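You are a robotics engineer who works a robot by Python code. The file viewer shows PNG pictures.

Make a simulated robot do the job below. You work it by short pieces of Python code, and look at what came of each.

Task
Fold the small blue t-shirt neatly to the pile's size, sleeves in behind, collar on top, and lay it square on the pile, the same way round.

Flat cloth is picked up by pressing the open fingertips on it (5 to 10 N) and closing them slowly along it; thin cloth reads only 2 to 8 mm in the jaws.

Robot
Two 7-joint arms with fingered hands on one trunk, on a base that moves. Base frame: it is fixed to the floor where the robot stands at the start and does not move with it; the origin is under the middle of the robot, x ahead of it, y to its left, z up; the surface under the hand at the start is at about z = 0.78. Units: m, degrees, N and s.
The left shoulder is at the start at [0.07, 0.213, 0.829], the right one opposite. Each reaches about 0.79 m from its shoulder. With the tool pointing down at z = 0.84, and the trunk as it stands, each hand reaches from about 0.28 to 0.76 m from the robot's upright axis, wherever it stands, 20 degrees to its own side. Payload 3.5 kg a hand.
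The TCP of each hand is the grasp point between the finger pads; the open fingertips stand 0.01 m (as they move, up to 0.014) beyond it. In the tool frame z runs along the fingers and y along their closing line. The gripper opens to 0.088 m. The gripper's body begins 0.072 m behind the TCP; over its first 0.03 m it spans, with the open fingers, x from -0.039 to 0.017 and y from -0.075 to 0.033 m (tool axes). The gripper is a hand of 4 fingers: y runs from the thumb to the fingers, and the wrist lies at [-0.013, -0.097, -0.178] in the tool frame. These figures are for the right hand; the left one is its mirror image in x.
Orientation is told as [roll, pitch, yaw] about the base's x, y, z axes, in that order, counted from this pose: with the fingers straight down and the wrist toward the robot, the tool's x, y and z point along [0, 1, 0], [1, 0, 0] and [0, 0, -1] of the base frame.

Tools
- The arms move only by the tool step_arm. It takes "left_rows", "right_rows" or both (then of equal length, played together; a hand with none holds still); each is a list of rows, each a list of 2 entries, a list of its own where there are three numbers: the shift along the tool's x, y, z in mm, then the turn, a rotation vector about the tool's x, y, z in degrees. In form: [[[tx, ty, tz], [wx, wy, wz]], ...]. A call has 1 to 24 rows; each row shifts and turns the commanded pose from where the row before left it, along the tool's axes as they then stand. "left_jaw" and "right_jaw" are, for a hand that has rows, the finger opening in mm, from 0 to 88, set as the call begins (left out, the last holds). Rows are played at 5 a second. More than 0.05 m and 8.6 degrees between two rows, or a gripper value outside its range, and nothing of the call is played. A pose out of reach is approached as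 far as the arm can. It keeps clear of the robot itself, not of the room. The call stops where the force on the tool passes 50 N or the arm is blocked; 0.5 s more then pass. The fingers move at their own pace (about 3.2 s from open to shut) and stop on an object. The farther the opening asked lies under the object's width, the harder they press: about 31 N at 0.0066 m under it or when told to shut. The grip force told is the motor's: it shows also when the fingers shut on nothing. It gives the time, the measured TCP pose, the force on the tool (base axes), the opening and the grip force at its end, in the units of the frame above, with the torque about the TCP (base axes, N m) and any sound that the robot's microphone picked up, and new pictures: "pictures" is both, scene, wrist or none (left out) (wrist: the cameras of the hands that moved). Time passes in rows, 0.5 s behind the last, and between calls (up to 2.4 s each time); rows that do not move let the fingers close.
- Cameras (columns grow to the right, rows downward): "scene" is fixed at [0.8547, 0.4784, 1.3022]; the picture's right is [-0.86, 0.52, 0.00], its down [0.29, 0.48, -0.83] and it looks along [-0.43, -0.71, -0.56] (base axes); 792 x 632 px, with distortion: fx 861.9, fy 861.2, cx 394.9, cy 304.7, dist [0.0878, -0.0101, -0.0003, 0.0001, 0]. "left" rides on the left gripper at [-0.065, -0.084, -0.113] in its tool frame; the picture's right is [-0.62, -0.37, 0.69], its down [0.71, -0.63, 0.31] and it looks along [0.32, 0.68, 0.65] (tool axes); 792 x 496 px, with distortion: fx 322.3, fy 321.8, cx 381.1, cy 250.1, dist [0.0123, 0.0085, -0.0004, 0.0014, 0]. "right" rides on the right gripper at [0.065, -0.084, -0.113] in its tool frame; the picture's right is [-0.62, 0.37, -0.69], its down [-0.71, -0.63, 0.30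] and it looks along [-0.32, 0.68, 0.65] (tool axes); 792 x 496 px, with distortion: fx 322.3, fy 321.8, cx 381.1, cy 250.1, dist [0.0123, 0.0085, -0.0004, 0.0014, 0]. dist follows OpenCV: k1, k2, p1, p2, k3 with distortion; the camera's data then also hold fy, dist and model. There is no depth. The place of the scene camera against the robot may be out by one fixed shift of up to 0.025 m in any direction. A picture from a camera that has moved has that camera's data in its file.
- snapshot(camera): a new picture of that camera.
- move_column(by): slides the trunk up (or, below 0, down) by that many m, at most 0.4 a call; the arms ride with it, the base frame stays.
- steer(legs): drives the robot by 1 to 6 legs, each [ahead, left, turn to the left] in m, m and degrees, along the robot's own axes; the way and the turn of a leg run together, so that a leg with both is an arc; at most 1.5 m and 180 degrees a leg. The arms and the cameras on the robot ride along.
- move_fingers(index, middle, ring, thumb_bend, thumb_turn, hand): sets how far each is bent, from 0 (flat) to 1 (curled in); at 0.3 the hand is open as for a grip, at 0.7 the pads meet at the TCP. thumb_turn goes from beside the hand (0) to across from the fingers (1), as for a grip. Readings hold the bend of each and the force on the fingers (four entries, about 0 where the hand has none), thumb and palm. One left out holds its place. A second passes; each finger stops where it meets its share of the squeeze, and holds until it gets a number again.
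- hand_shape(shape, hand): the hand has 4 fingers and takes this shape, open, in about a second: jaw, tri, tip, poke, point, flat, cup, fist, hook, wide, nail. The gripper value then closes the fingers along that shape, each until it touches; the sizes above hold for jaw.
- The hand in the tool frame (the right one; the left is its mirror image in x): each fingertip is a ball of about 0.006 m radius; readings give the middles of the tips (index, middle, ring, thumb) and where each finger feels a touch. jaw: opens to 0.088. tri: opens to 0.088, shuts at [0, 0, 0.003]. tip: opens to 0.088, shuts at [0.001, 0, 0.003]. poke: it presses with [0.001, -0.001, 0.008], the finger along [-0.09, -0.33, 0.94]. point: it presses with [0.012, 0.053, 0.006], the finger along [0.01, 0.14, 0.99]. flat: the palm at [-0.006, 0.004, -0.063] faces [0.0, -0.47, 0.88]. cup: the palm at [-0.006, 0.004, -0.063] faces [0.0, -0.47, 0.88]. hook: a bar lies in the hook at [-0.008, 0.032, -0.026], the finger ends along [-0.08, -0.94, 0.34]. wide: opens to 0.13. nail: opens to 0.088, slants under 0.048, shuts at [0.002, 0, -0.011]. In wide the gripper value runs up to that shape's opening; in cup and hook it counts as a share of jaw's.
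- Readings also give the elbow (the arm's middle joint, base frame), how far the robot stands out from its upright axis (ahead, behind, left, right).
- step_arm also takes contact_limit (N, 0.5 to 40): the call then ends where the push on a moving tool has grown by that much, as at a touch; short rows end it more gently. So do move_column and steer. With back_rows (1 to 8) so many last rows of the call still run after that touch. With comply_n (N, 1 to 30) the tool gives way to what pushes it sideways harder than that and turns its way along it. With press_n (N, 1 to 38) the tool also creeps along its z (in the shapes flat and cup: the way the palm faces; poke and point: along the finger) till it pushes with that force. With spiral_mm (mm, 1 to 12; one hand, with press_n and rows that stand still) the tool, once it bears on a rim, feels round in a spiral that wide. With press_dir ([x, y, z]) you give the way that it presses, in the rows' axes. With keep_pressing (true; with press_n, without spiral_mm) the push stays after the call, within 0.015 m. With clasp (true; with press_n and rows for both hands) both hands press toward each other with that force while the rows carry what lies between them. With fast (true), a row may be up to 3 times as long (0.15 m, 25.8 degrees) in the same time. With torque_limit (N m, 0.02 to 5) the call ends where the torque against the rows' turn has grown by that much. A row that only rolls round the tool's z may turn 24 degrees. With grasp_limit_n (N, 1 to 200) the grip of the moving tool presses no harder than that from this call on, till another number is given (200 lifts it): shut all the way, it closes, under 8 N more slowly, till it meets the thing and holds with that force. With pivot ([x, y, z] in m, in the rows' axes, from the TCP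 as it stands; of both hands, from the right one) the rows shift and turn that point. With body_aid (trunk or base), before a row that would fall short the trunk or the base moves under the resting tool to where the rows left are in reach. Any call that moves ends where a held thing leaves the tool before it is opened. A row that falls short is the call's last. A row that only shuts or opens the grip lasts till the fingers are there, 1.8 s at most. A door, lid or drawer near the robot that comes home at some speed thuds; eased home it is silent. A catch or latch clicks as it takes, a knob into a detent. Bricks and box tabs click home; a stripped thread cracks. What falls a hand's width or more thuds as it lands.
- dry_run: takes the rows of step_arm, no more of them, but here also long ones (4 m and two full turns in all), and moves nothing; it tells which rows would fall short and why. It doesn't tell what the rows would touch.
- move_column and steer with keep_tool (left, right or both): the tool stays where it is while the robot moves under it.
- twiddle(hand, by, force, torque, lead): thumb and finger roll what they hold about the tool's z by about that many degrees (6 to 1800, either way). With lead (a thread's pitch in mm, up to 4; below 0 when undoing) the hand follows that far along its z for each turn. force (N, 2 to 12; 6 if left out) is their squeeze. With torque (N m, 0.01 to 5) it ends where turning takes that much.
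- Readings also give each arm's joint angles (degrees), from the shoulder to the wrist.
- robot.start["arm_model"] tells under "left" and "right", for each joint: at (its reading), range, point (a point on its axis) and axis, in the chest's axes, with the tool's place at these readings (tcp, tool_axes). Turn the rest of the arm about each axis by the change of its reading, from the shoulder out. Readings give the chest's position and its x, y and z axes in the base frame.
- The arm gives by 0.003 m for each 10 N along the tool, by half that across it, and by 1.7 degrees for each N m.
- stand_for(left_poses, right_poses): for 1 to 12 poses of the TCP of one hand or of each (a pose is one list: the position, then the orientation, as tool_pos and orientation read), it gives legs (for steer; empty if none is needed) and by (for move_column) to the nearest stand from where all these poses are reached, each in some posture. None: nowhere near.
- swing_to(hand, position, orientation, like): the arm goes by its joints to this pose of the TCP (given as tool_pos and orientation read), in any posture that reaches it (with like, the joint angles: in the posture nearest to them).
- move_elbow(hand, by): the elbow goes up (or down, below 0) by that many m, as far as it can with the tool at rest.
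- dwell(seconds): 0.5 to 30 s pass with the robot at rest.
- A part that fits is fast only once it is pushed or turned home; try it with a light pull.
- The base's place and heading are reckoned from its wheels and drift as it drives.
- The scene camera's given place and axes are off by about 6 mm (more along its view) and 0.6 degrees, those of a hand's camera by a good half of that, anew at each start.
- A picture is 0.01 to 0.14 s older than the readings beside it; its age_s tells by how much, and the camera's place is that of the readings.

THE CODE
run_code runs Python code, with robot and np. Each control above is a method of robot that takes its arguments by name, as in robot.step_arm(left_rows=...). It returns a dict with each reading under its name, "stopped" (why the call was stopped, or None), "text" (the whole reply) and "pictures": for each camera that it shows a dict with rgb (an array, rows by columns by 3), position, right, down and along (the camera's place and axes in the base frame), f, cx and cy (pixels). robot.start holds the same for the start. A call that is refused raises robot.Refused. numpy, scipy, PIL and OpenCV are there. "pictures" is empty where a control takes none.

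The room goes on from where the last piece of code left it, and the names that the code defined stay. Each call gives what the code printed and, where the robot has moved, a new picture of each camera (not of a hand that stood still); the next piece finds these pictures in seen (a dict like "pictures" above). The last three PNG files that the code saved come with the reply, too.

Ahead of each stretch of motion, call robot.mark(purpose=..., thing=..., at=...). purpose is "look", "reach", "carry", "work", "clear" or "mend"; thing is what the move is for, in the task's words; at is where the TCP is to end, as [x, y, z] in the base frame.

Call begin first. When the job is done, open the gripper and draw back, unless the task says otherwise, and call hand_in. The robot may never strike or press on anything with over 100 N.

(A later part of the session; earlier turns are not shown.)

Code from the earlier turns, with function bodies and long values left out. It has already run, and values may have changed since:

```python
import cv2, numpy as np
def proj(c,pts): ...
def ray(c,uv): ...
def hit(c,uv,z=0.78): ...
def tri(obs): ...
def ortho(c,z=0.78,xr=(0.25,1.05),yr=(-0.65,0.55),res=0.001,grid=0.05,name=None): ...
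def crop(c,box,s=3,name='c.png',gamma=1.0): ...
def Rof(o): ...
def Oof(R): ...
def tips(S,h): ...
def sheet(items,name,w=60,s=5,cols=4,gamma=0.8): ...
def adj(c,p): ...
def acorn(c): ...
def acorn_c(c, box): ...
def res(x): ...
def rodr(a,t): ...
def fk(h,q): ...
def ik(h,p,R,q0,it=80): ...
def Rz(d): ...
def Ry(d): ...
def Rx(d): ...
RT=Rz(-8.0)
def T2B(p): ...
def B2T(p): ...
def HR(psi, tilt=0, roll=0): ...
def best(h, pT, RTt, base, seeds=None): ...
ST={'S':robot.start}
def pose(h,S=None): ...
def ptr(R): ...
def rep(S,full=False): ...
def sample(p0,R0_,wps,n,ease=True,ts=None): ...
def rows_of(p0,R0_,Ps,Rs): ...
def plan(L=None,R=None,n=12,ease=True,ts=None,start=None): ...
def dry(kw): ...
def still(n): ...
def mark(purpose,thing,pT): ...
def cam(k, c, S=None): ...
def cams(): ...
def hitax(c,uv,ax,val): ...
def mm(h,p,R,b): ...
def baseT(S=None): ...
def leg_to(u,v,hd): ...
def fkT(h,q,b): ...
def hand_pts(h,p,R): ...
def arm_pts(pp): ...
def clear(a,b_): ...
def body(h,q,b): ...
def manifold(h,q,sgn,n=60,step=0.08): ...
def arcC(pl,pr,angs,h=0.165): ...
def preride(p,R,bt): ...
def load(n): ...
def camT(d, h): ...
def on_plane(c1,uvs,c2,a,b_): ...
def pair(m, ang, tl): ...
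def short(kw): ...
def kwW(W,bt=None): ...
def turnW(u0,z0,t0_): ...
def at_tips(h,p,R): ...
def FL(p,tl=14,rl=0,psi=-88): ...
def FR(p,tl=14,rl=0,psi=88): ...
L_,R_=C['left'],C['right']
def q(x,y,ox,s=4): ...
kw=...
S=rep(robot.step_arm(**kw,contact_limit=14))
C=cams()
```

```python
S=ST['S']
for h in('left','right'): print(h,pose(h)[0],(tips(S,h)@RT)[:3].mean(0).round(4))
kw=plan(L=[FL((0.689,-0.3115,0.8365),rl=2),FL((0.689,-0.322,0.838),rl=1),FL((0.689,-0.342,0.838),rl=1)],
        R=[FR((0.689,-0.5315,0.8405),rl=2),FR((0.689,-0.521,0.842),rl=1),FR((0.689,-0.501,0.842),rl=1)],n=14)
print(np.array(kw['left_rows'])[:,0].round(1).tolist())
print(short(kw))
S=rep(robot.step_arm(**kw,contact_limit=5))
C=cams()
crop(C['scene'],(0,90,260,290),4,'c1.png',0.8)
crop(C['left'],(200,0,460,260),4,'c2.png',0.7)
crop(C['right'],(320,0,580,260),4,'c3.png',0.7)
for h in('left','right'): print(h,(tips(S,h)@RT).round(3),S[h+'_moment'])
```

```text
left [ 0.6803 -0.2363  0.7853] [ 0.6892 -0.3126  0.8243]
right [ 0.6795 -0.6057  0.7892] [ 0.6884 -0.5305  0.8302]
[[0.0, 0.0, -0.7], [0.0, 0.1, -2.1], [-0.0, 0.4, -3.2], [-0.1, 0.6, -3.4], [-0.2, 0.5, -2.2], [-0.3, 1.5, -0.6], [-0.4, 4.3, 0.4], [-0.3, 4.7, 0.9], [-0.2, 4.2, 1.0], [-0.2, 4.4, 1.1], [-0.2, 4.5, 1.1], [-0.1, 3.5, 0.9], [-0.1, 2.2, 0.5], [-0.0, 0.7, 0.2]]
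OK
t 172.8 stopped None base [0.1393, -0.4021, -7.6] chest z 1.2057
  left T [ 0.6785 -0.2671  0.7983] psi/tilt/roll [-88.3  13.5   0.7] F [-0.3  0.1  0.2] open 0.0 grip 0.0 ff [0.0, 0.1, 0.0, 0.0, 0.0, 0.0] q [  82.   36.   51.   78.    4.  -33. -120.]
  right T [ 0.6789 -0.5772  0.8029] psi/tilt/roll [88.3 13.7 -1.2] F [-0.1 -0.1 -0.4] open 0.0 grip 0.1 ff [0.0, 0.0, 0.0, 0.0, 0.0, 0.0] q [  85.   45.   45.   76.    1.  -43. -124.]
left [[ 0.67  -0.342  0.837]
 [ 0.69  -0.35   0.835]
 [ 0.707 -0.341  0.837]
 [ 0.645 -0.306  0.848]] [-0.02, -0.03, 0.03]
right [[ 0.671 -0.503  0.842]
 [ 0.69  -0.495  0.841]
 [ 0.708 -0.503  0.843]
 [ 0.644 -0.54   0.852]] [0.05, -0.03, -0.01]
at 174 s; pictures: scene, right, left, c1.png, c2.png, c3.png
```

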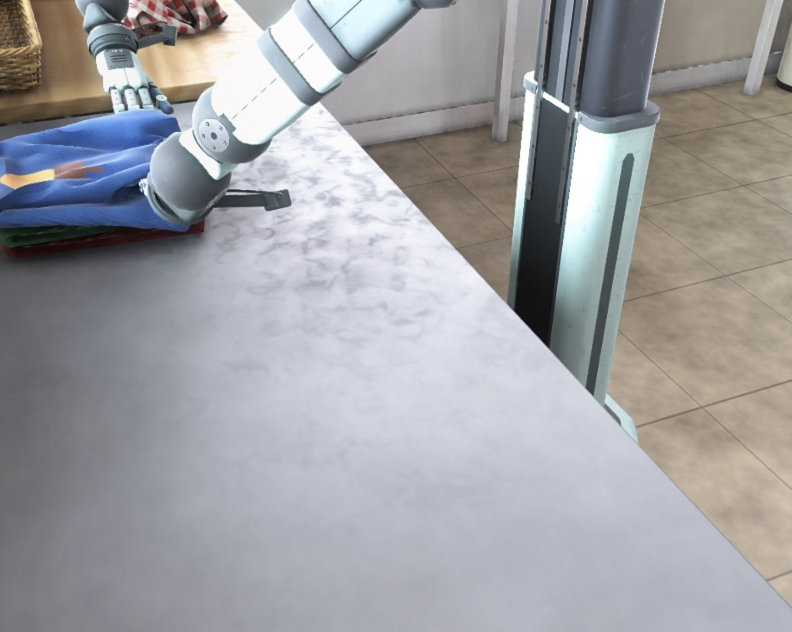

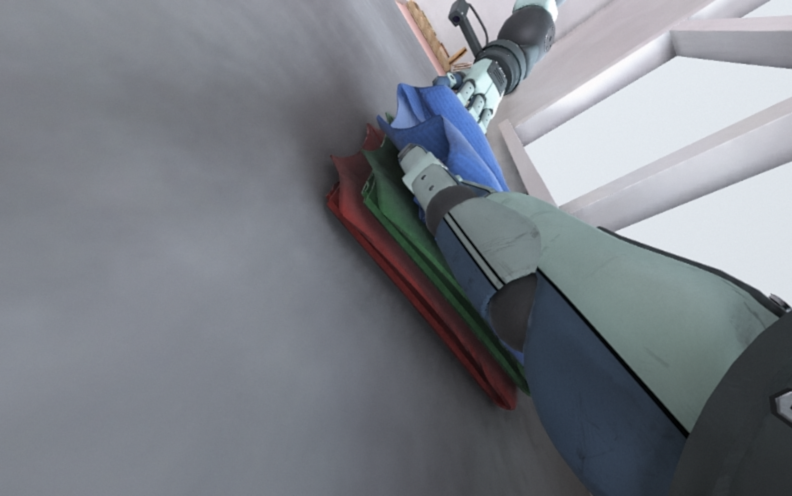

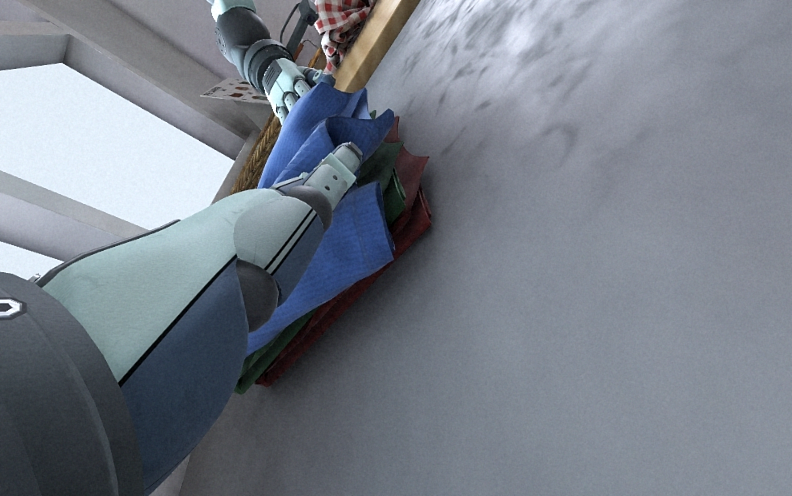

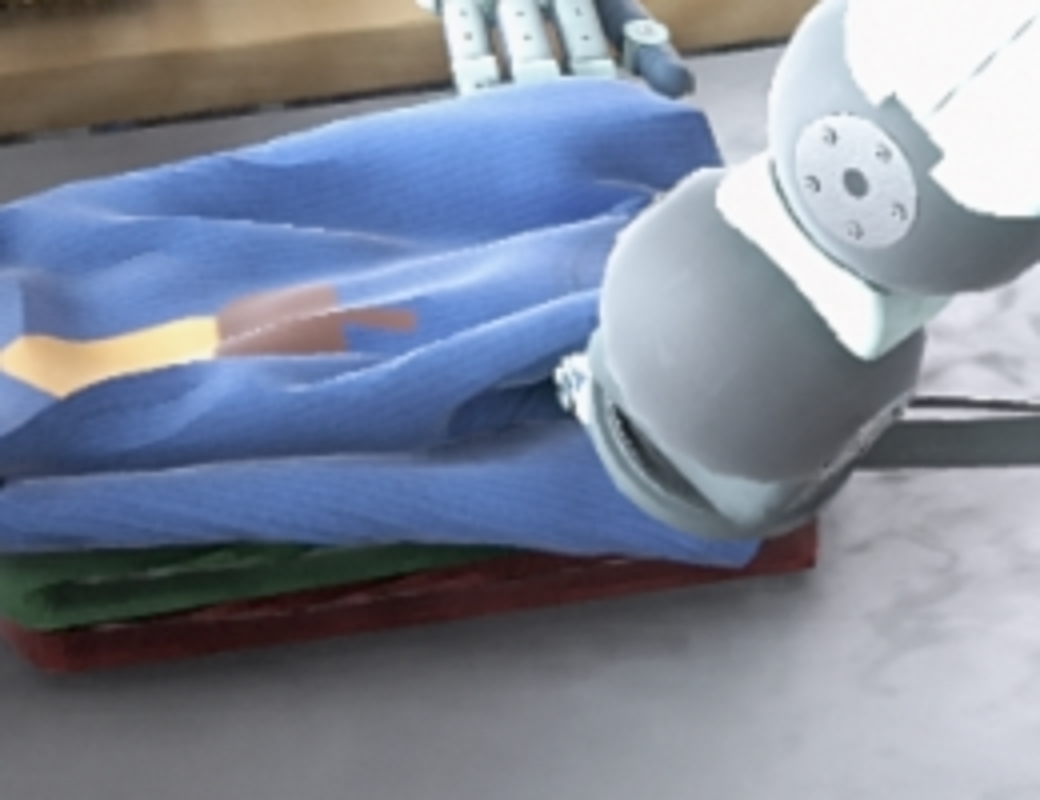

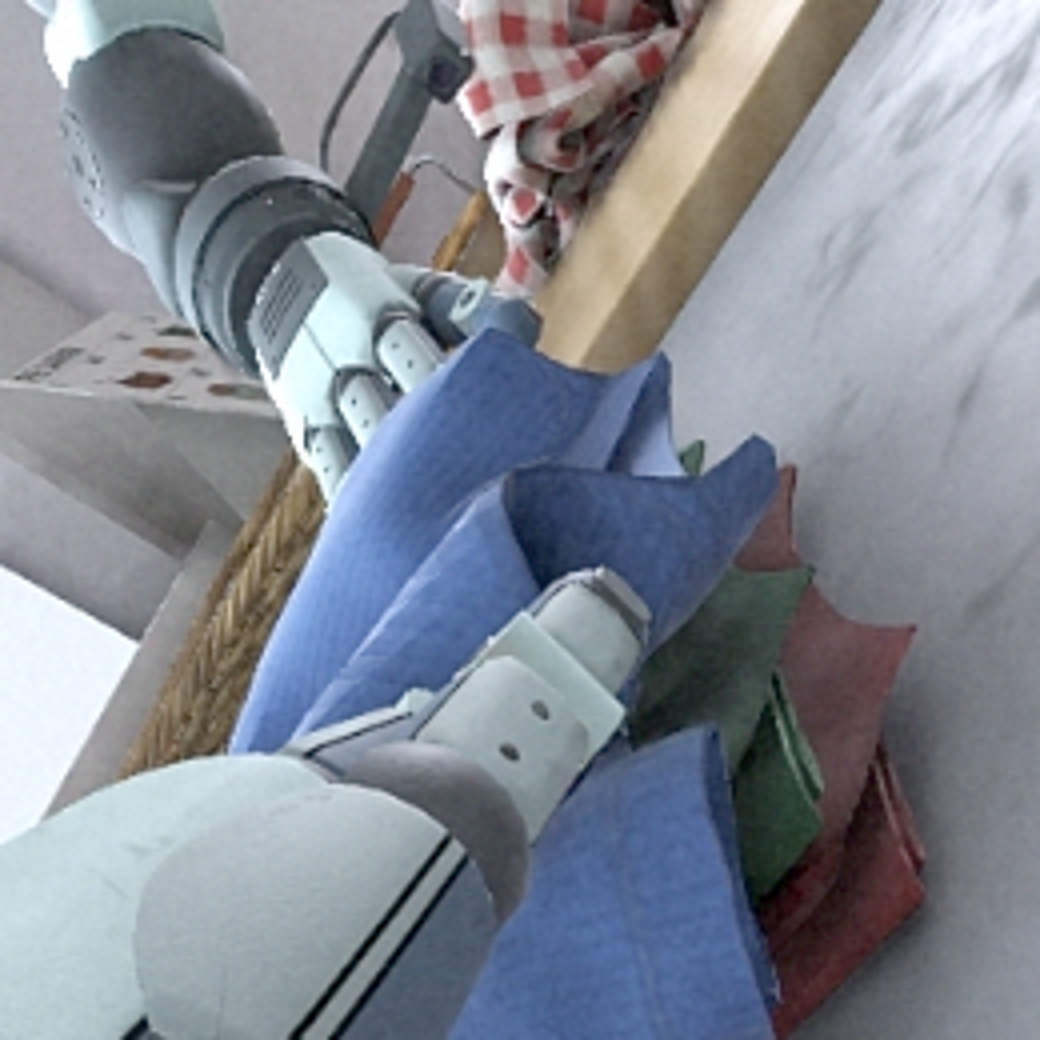

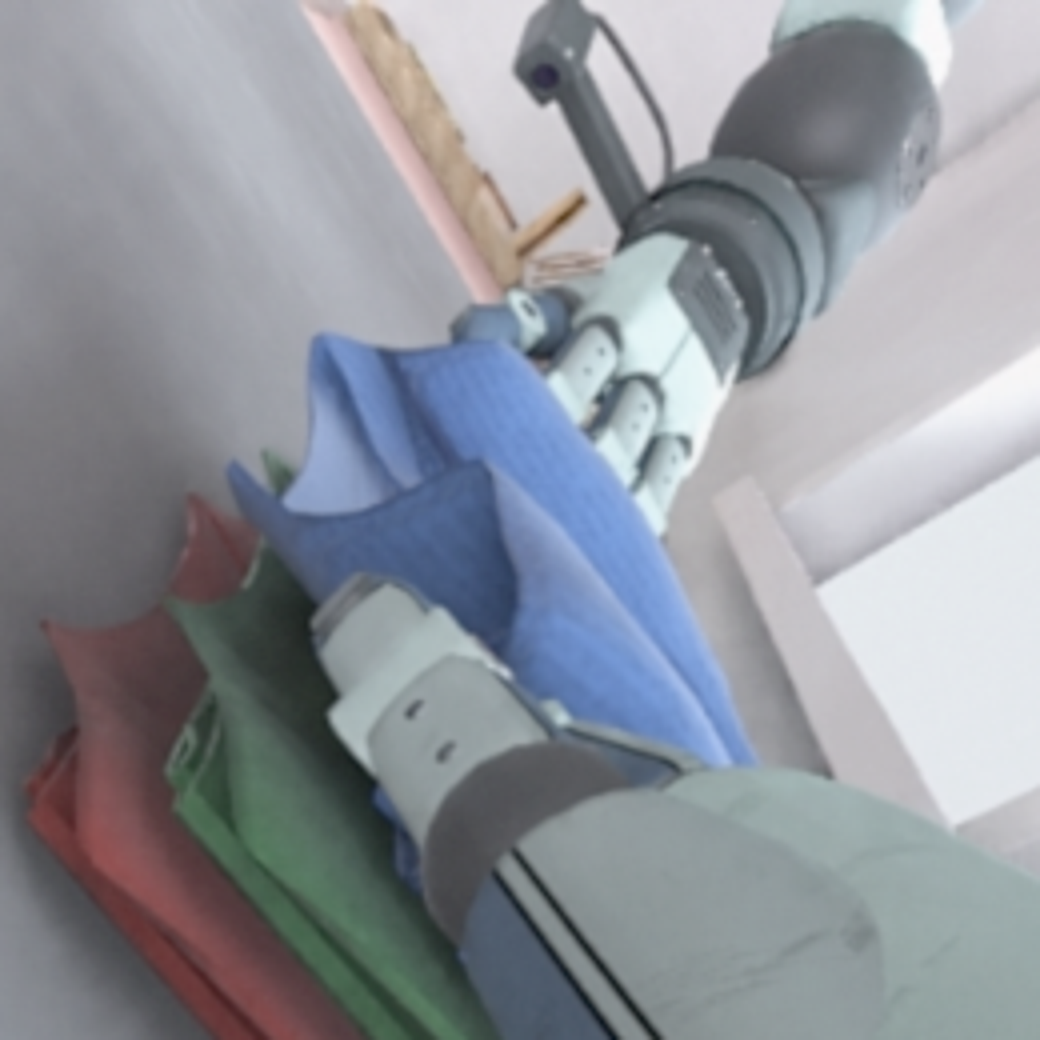

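```python
L_,R_=C['left'],C['right']
print('left shoulder',tri([(L_,q(505,475,200)),(R_,q(500,341,320))]))
print('right shoulder',tri([(L_,q(490,328,200)),(R_,q(485,462,320)),(C['scene'],(705/4,90+112/4))]))
print('blue left tip',tri([(L_,q(765,438,200)),(R_,q(322,333,320))]))
print('blue right tip',tri([(L_,q(663,352,200)),(R_,q(233,461,320))]))
print('hem roll left',tri([(L_,(393,259)),(C['scene'],(747/4,90+567/4))]))
print('hem flap corner',[hitax(L_,q(715,728,200),0,u).round(3) for u in (0.655,0.665,0.675)])
print('red corner',tri([(L_,(432,226)),(C['scene'],(815/4,90+567/4))]))
crop(L_,(220,60,450,400),3,'c2.png',0.6)
crop(R_,(310,60,540,420),3,'c3.png',0.6)
```

```text
left shoulder (array([ 0.6432, -0.355 ,  0.8609]), [0.003795145111511983, 0.003795145111511971])
right shoulder (array([ 0.6396, -0.4796,  0.8612]), [0.004010122627726207, 0.005353569455143926, 0.0017437320634227894])
blue left tip (array([ 0.6175, -0.3522,  0.832 ]), [0.003090417584582382, 0.003090417584582728])
blue right tip (array([ 0.6202, -0.462 ,  0.8289]), [0.002983777014098891, 0.0029837770140985873])
hem roll left (array([ 0.671 , -0.297 ,  0.7977]), [0.0005988118866247584, 0.0005988118866248287])
hem flap corner [array([ 0.655, -0.362,  0.807]), array([ 0.665, -0.406,  0.789]), array([ 0.675, -0.451,  0.771])]
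red corner (array([ 0.6486, -0.3165,  0.7817]), [0.0006545684822564625, 0.0006545684822564668])
at 174 s; pictures: c2.png, c3.png
```

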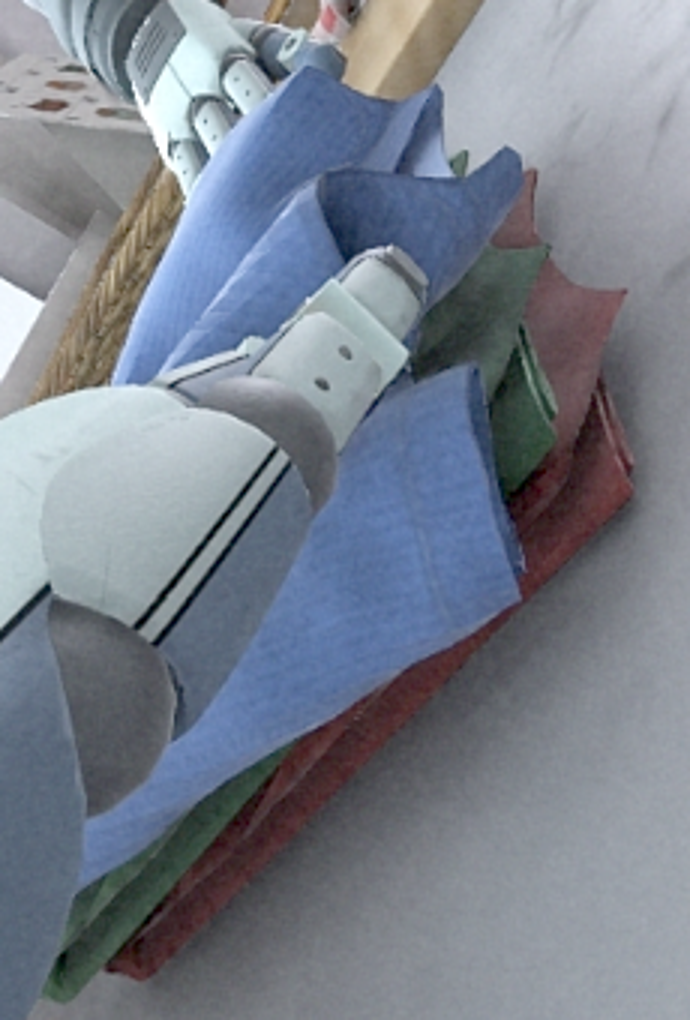

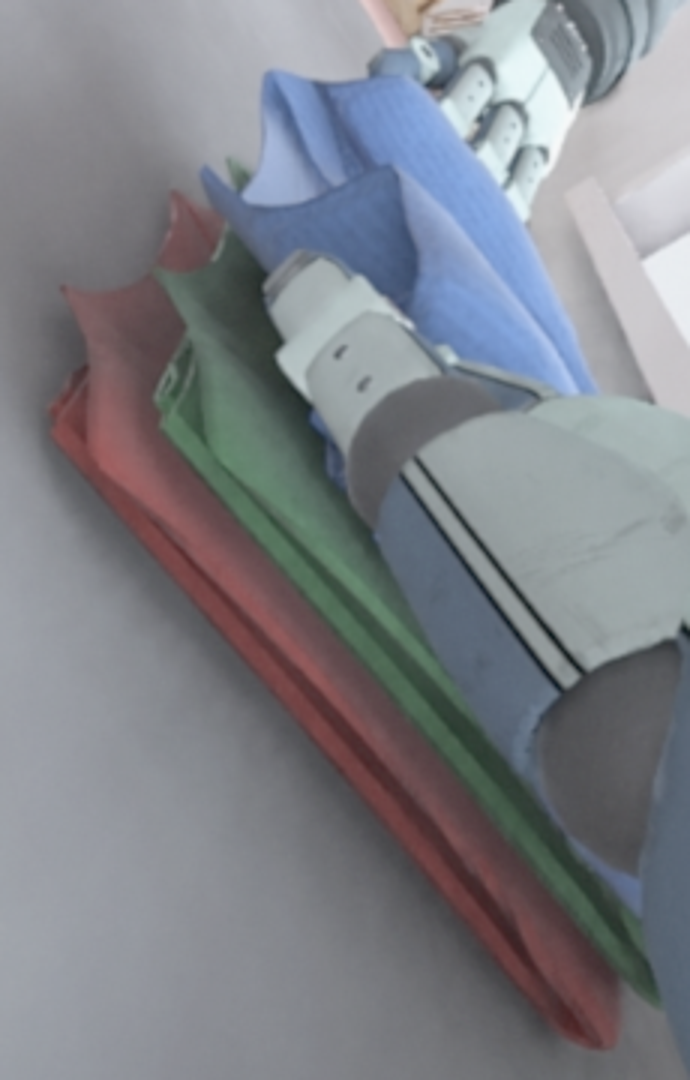

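```python
Cprev=C
kw=plan(L=[FL((0.687,-0.300,0.836),rl=1)],R=[FR((0.687,-0.545,0.840),rl=1)],n=10)
print(short(kw))
S=rep(robot.step_arm(**kw,contact_limit=5))
C=cams()
crop(C['scene'],(0,90,260,290),4,'c1.png',0.8)
crop(C['left'],(200,0,460,260),4,'c2.png',0.7)
crop(C['right'],(320,0,580,260),4,'c3.png',0.7)
```

```text
OK
t 177.0 stopped None base [0.1393, -0.4021, -7.6] chest z 1.2057
  left T [ 0.677  -0.2243  0.7967] psi/tilt/roll [-88.4  13.7   1.1] F [-0.3 -0.3 -0.1] open 0.0 grip 0.0 ff [0.1, 0.0, 0.0, 0.0, 0.1, 0.0] q [  83.   40.   48.   77.    2.  -38. -122.]
  right T [ 0.677  -0.6215  0.801 ] psi/tilt/roll [88.4 13.7 -1.1] F [ 0.  -0.1 -0.1] open 0.0 grip 0.0 ff [0.0, 0.1, 0.0, 0.0, 0.0, 0.1] q [  85.   47.   43.   71.   -1.  -49. -125.]
at 177 s; pictures: scene, right, left, c1.png, c2.png, c3.png
```

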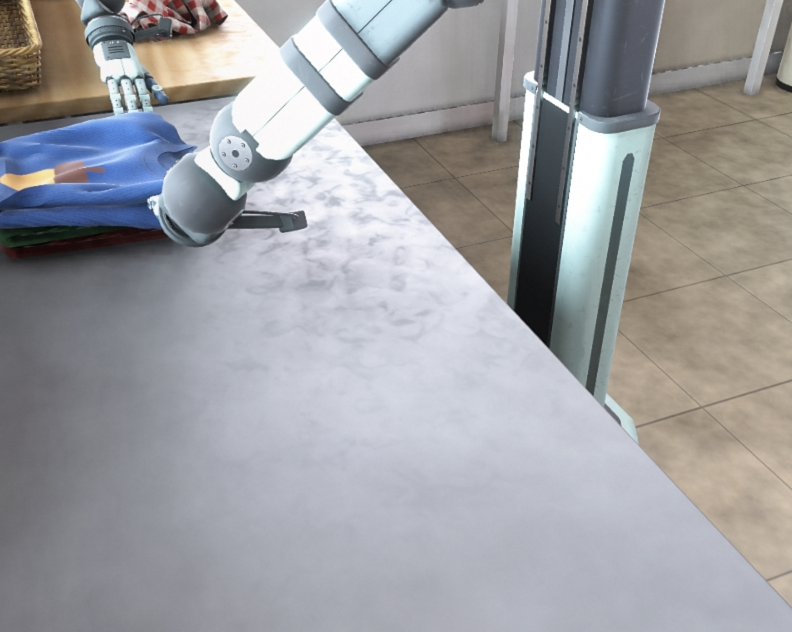

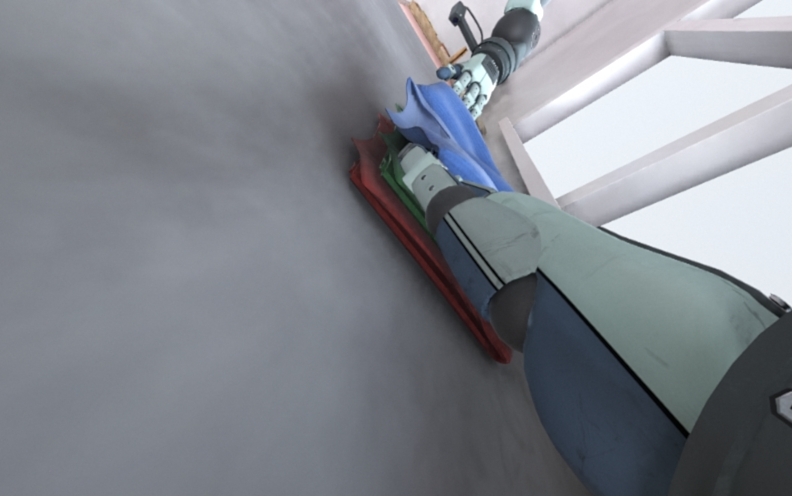

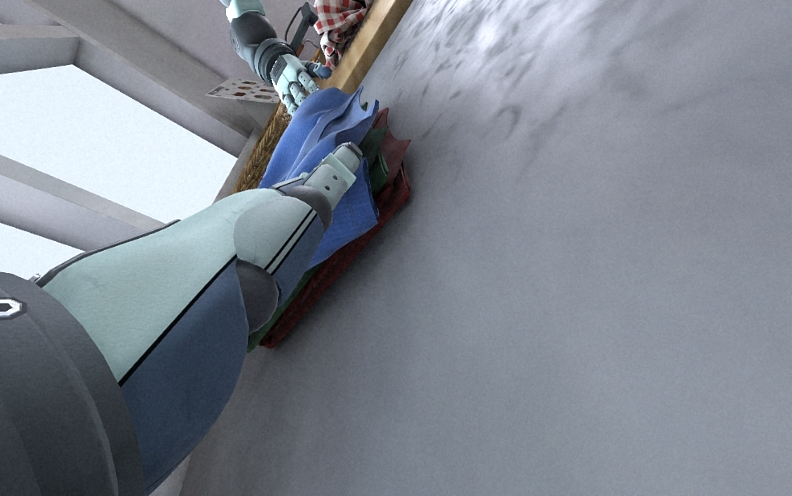

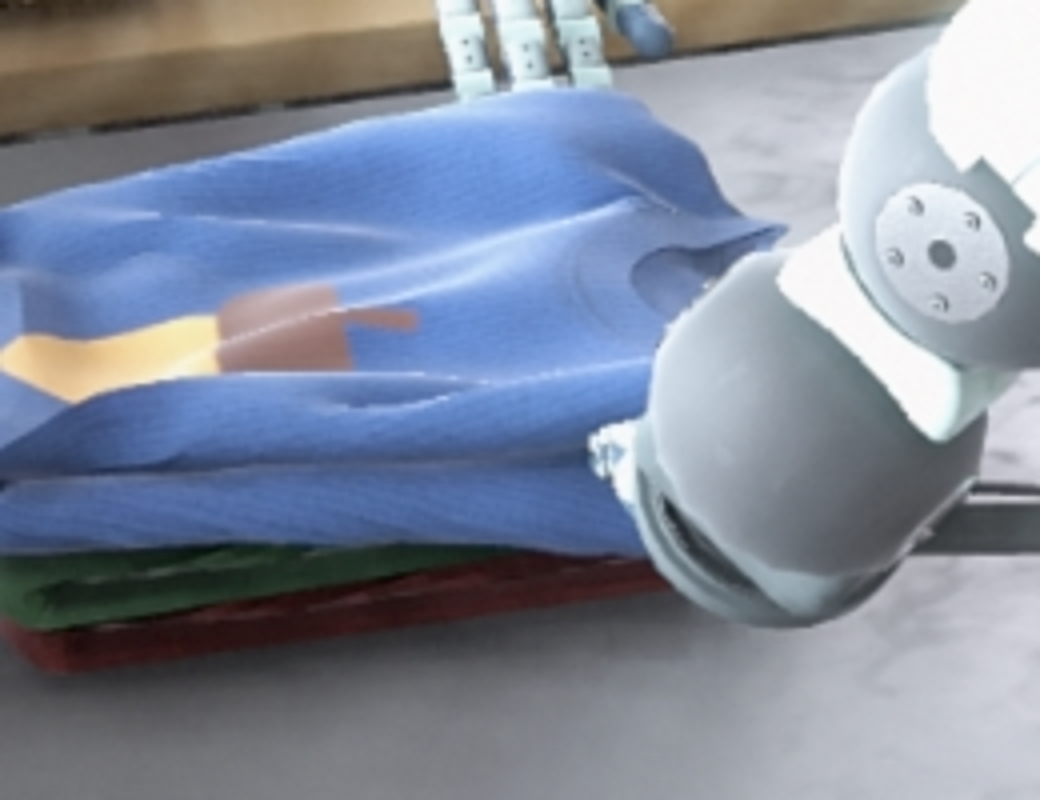

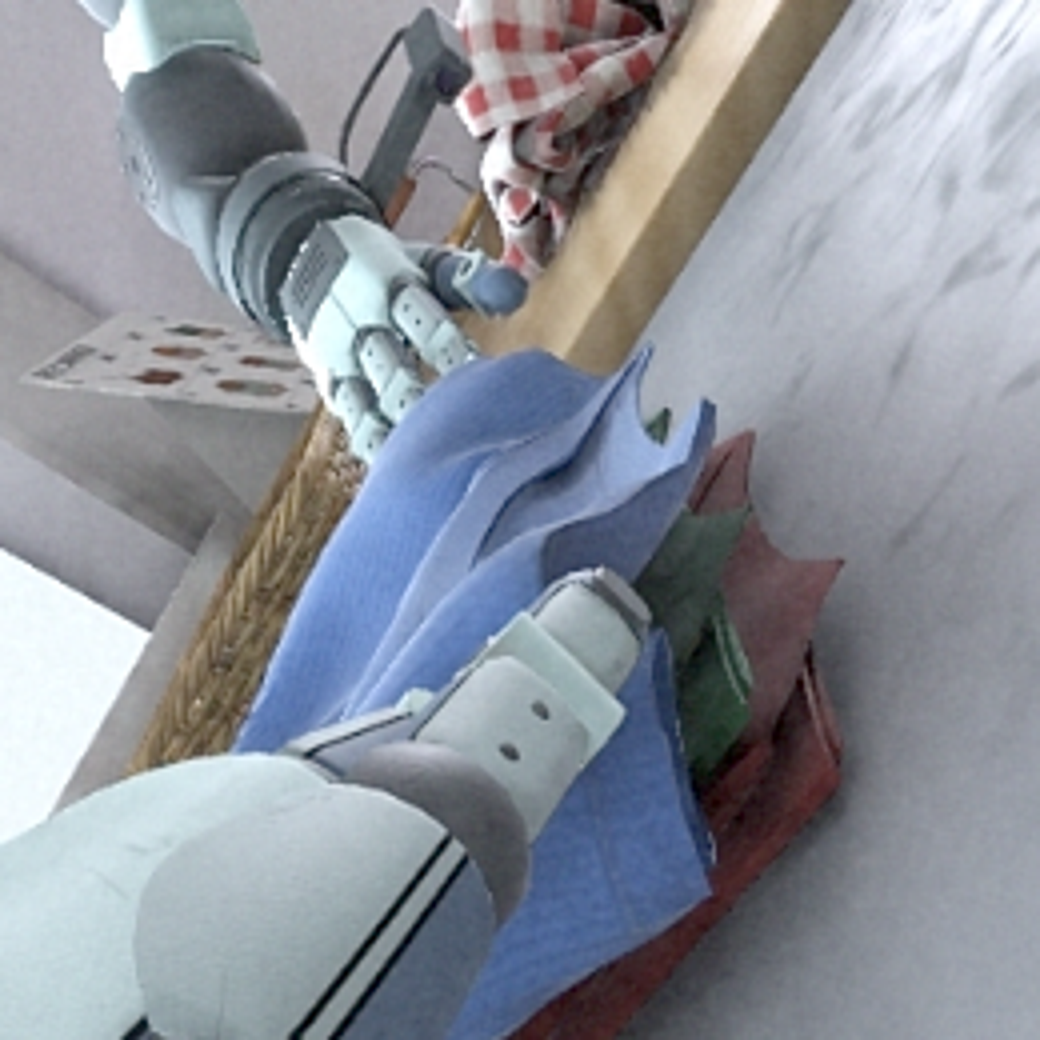

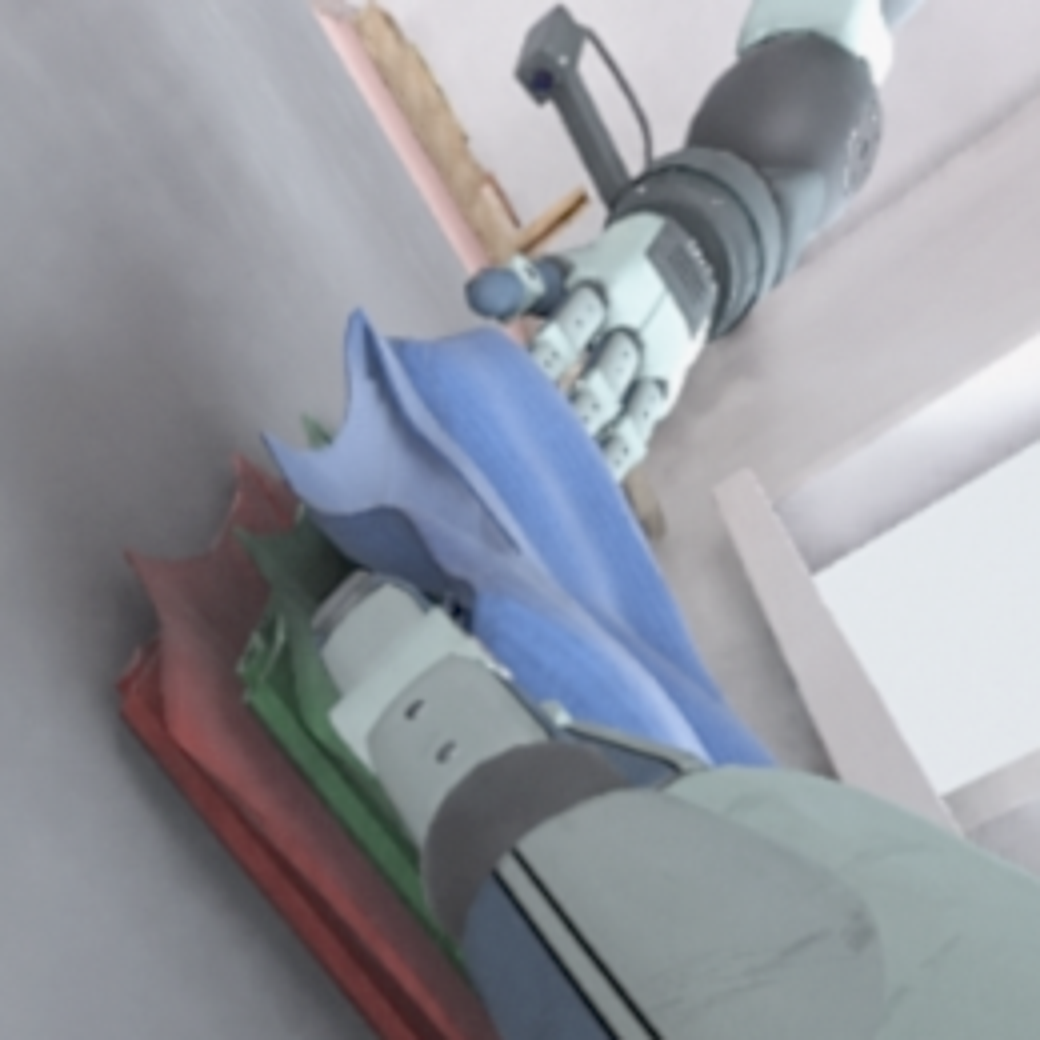

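```python
print('hem flap corner',tri([(Cprev['left'],(378.75,182)),(C['left'],q(662,630,200))]))
print('hem roll',tri([(Cprev['left'],(393,260.5)),(C['left'],q(711,892,200))]))
print('green corner',tri([(Cprev['left'],q(820,830,200)),(C['left'],q(750,718,200))]))
print('green hem top',tri([(Cprev['left'],q(777,672,200)),(C['left'],q(718,600,200))]))
pR=np.array([0.66,-0.60,0.99]);RR=HR(40,0,0)
kw=plan(L=[FL((0.689,-0.278,0.830),rl=1),FL((0.692,-0.268,0.806),rl=0)],R=[FR((0.687,-0.575,0.842),rl=1),(np.array([0.672,-0.655,0.88]),HR(75,10,0)),(pR,RR)],n=16)
print(short(kw))
```

```text
hem flap corner (array([ 0.6471, -0.3283,  0.8199]), [0.00039249893836120083, 0.0003924989383612336])
hem roll (array([ 0.6724, -0.2993,  0.796 ]), [0.0004591682064525604, 0.00045916820645249137])
green corner (array([ 0.649 , -0.3203,  0.8008]), [0.00022217313653553048, 0.00022217313653543328])
green hem top (array([ 0.6422, -0.3654,  0.8026]), [0.0003285088706551567, 0.0003285088706554836])
OK
at 177 s; pictures: scene
```

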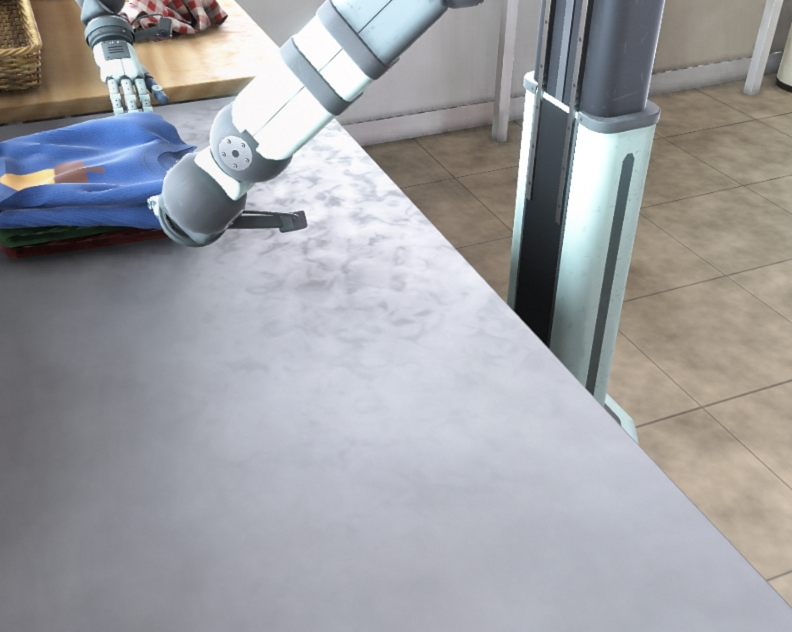

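```python
mark('mend','small blue t-shirt: drooping hem corner',FL((0.692,-0.268,0.80),rl=0)[0])
kw=plan(L=[FL((0.689,-0.278,0.830),rl=1),FL((0.692,-0.266,0.800),rl=0)],R=[FR((0.687,-0.575,0.842),rl=1),(np.array([0.672,-0.655,0.88]),HR(75,10,0)),(pR,RR)],n=14)
print(short(kw))
S=rep(robot.step_arm(**kw))
C=cams()
crop(C['scene'],(0,90,260,290),4,'c1.png',0.8)
crop(C['left'],(200,0,460,260),4,'c2.png',0.7)
ortho(C['right'],0.835,(0.57,0.93),(-0.60,-0.24),0.0004,0.02,'c3.png')
```

```text
OK
t 180.5 stopped None base [0.1393, -0.4021, -7.6] chest z 1.206
  left T [ 0.6806 -0.1898  0.7611] psi/tilt/roll [-87.7  14.4   0. ] F [-0.4 -0.1 -0.1] open 0.0 grip 0.0 ff [0.0, 0.1, 0.0, 0.0, 0.0, 0.0] q [  76.   38.   49.   64.   -2.  -46. -123.]
  right T [ 0.6605 -0.6015  0.9904] psi/tilt/roll [40.  -0.   0.1] F [-0.2 -0.3  0. ] open 0.0 grip 0.1 ff [0.0, 0.0, 0.0, 0.1, 0.1, 0.1] q [128.  64.  46. 120.  38.   0. -75.]
at 180 s; pictures: scene, right, left, c1.png, c2.png, c3.png
```

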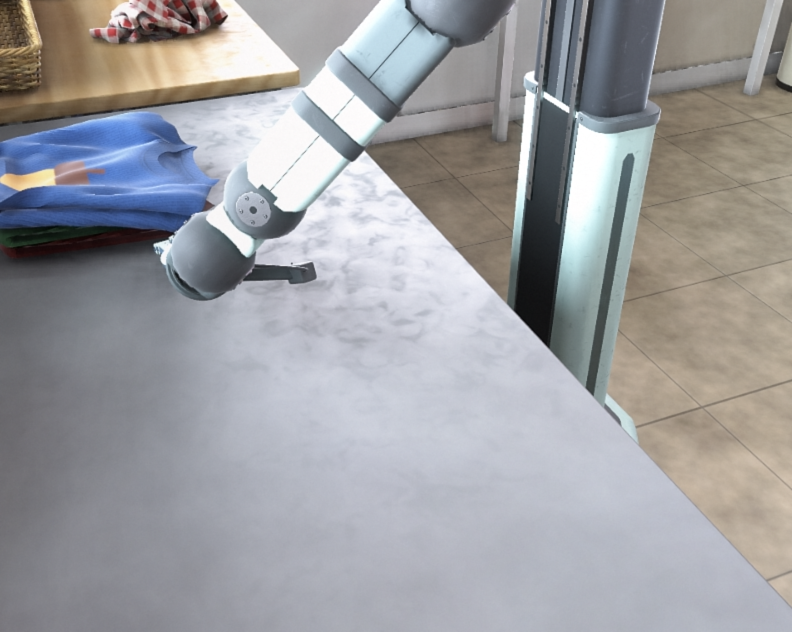

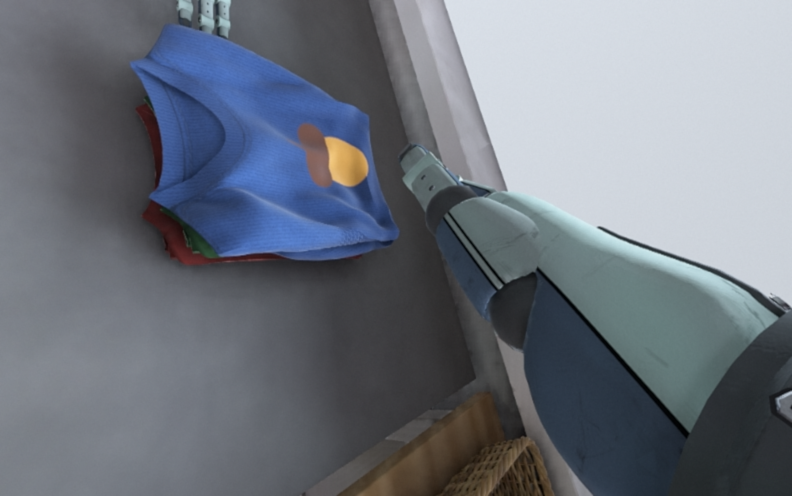

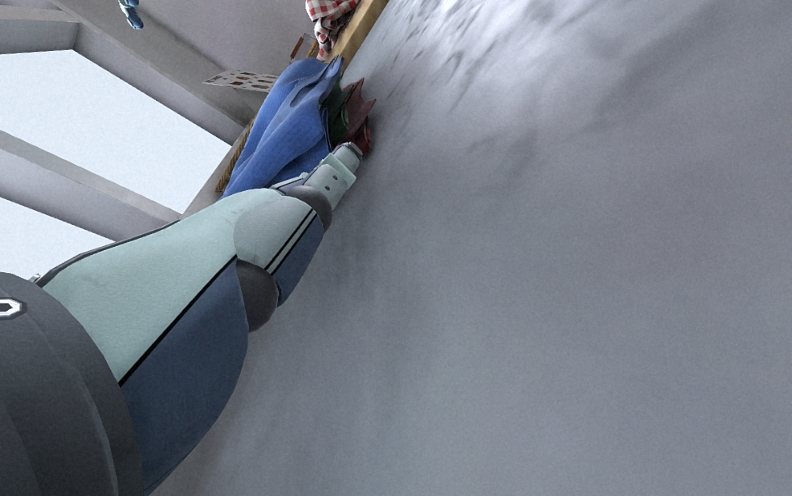

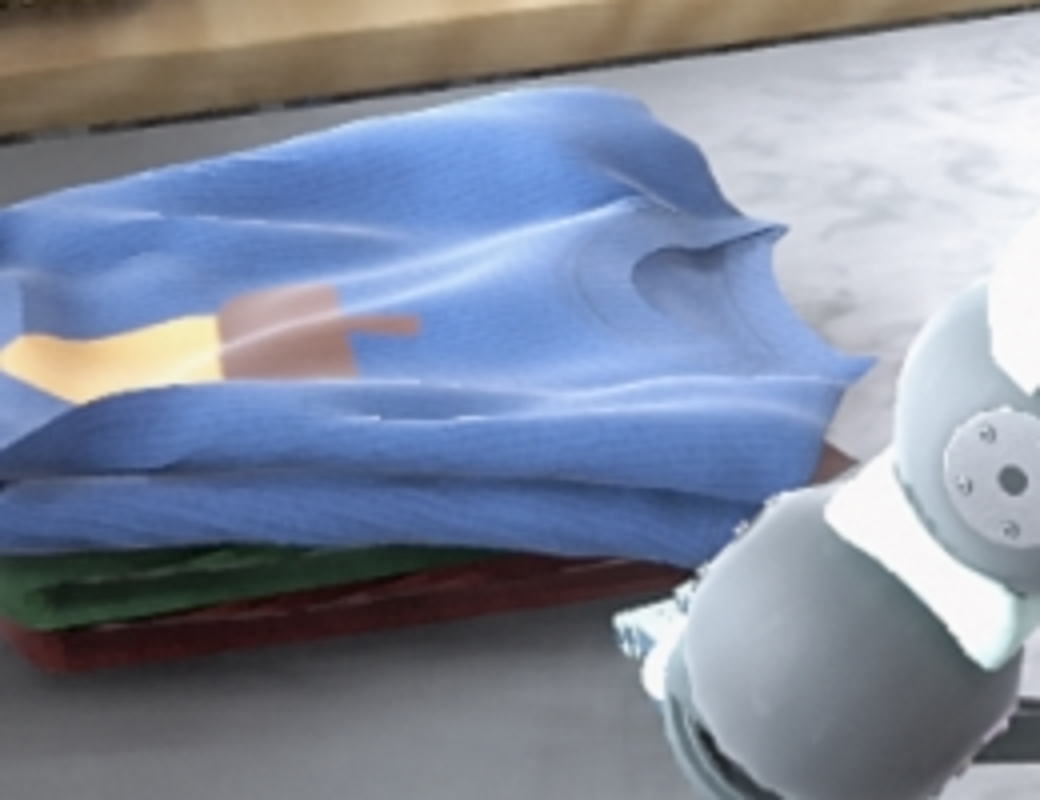

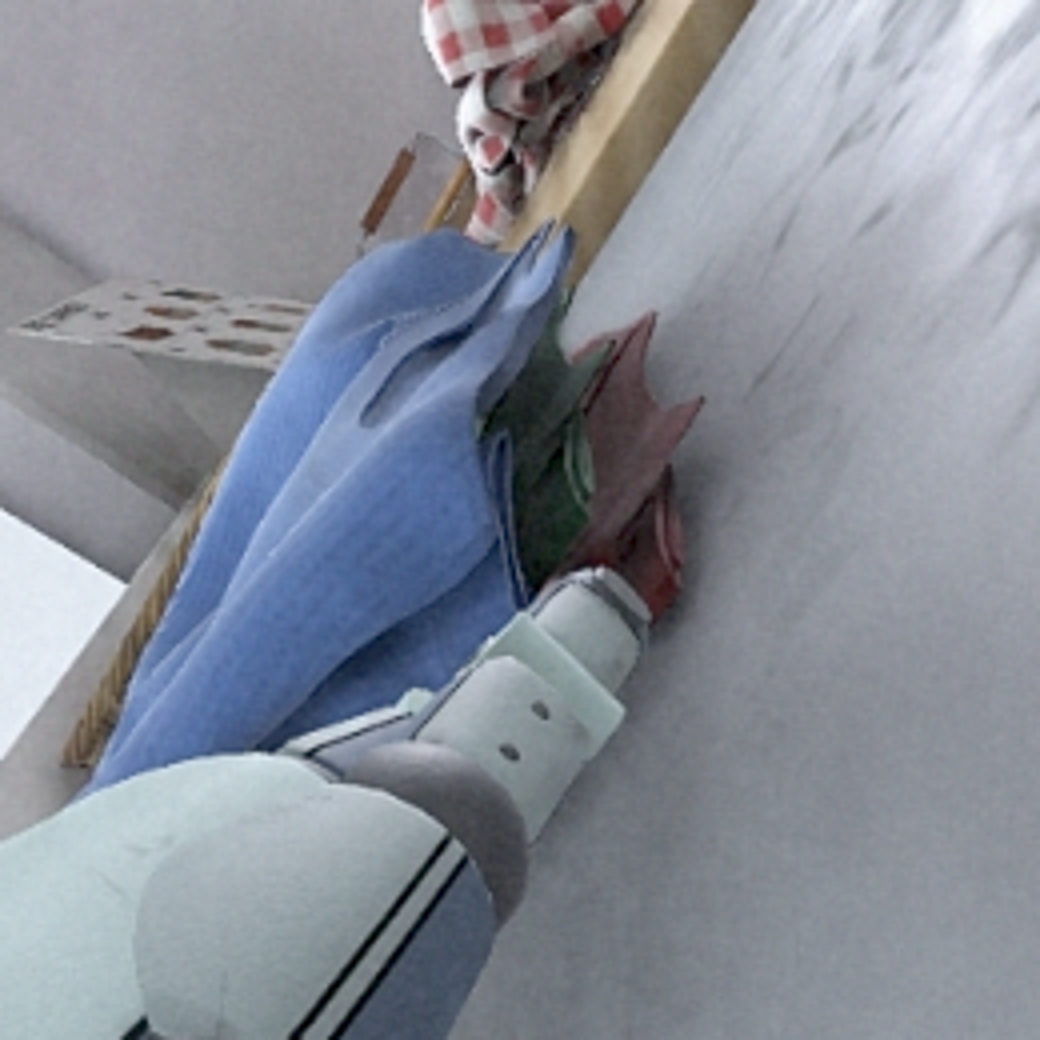

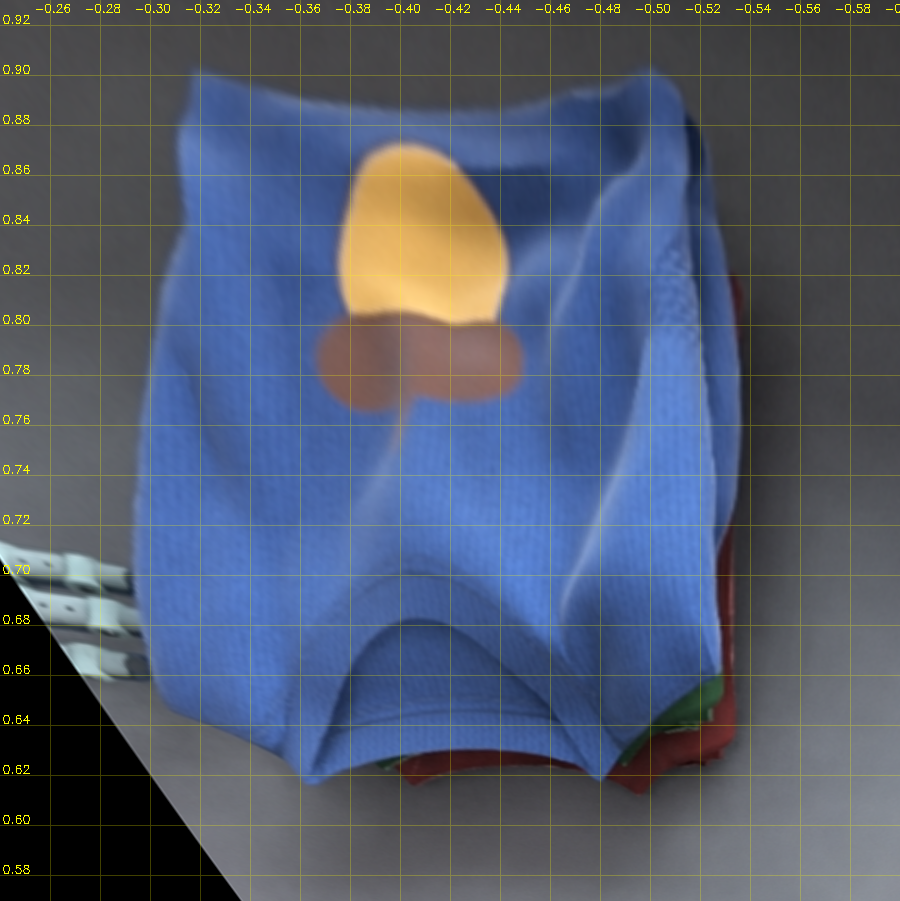

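```python
Cprev=C
mark('mend','small blue t-shirt: draw the left hem flap in',FL((0.697,-0.37,0.828))[0])
kw=plan(L=[FL((0.695,-0.277,0.816),rl=5),FL((0.697,-0.300,0.821),rl=5),FL((0.697,-0.309,0.832),rl=2),FL((0.697,-0.327,0.837),rl=0)],n=14)
print(short(kw))
S=rep(robot.step_arm(**kw,contact_limit=6))
if S['stopped'] is None:
    p,R=pose('left')
    dn=(R.T@np.array([0,0,-1.])).round(4).tolist()
    S=rep(robot.step_arm(left_rows=still(4),press_n=3,press_dir=dn))
print((tips(S,'left')@RT).round(4))
C=cams()
crop(C['scene'],(0,90,260,290),4,'c1.png',0.8)
crop(C['left'],(200,40,460,300),4,'c2.png',0.7)
ortho(C['right'],0.835,(0.57,0.93),(-0.60,-0.24),0.0004,0.02,'c3.png');
```

```text
OK
t 184.3 stopped None base [0.1393, -0.4021, -7.6] chest z 1.2051
  left T [ 0.6861 -0.25    0.7974] psi/tilt/roll [-88.1  13.7   0. ] F [-0.5  0.   0.1] open 0.0 grip 0.1 ff [0.1, 0.1, 0.0, 0.0, 0.0, 0.0] q [  82.   36.   51.   75.    4.  -37. -120.]
  right T [ 0.6606 -0.602   0.99  ] psi/tilt/roll [40.1 -0.   0.1] F [ 0.  -0.1 -0.4] open 0.0 grip 0.1 ff [0.0, 0.0, 0.1, 0.1, 0.0, 0.0] q [128.  64.  46. 120.  38.  -0. -75.]
t 185.3 stopped None base [0.1393, -0.4021, -7.6] chest z 1.2051
  left T [ 0.6858 -0.2503  0.7931] psi/tilt/roll [-88.2  13.8   0. ] F [-0.5 -0.1  0.2] open 0.0 grip 0.0 ff [0.0, 0.0, 0.0, 0.0, 0.0, 0.0] q [  82.   36.   51.   74.    3.  -37. -120.]
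  right T [ 0.6606 -0.6019  0.9901] psi/tilt/roll [40.1 -0.   0.1] F [-0.1 -0.3 -0.3] open 0.0 grip 0.0 ff [0.1, 0.1, 0.0, 0.1, 0.0, 0.0] q [128.  64.  46. 120.  38.  -0. -75.]
[[ 0.6778 -0.3246  0.8319]
 [ 0.6981 -0.333   0.8306]
 [ 0.7146 -0.324   0.832 ]
 [ 0.6525 -0.2888  0.8439]]
at 186 s; pictures: scene, left, c1.png, c2.png, c3.png
```

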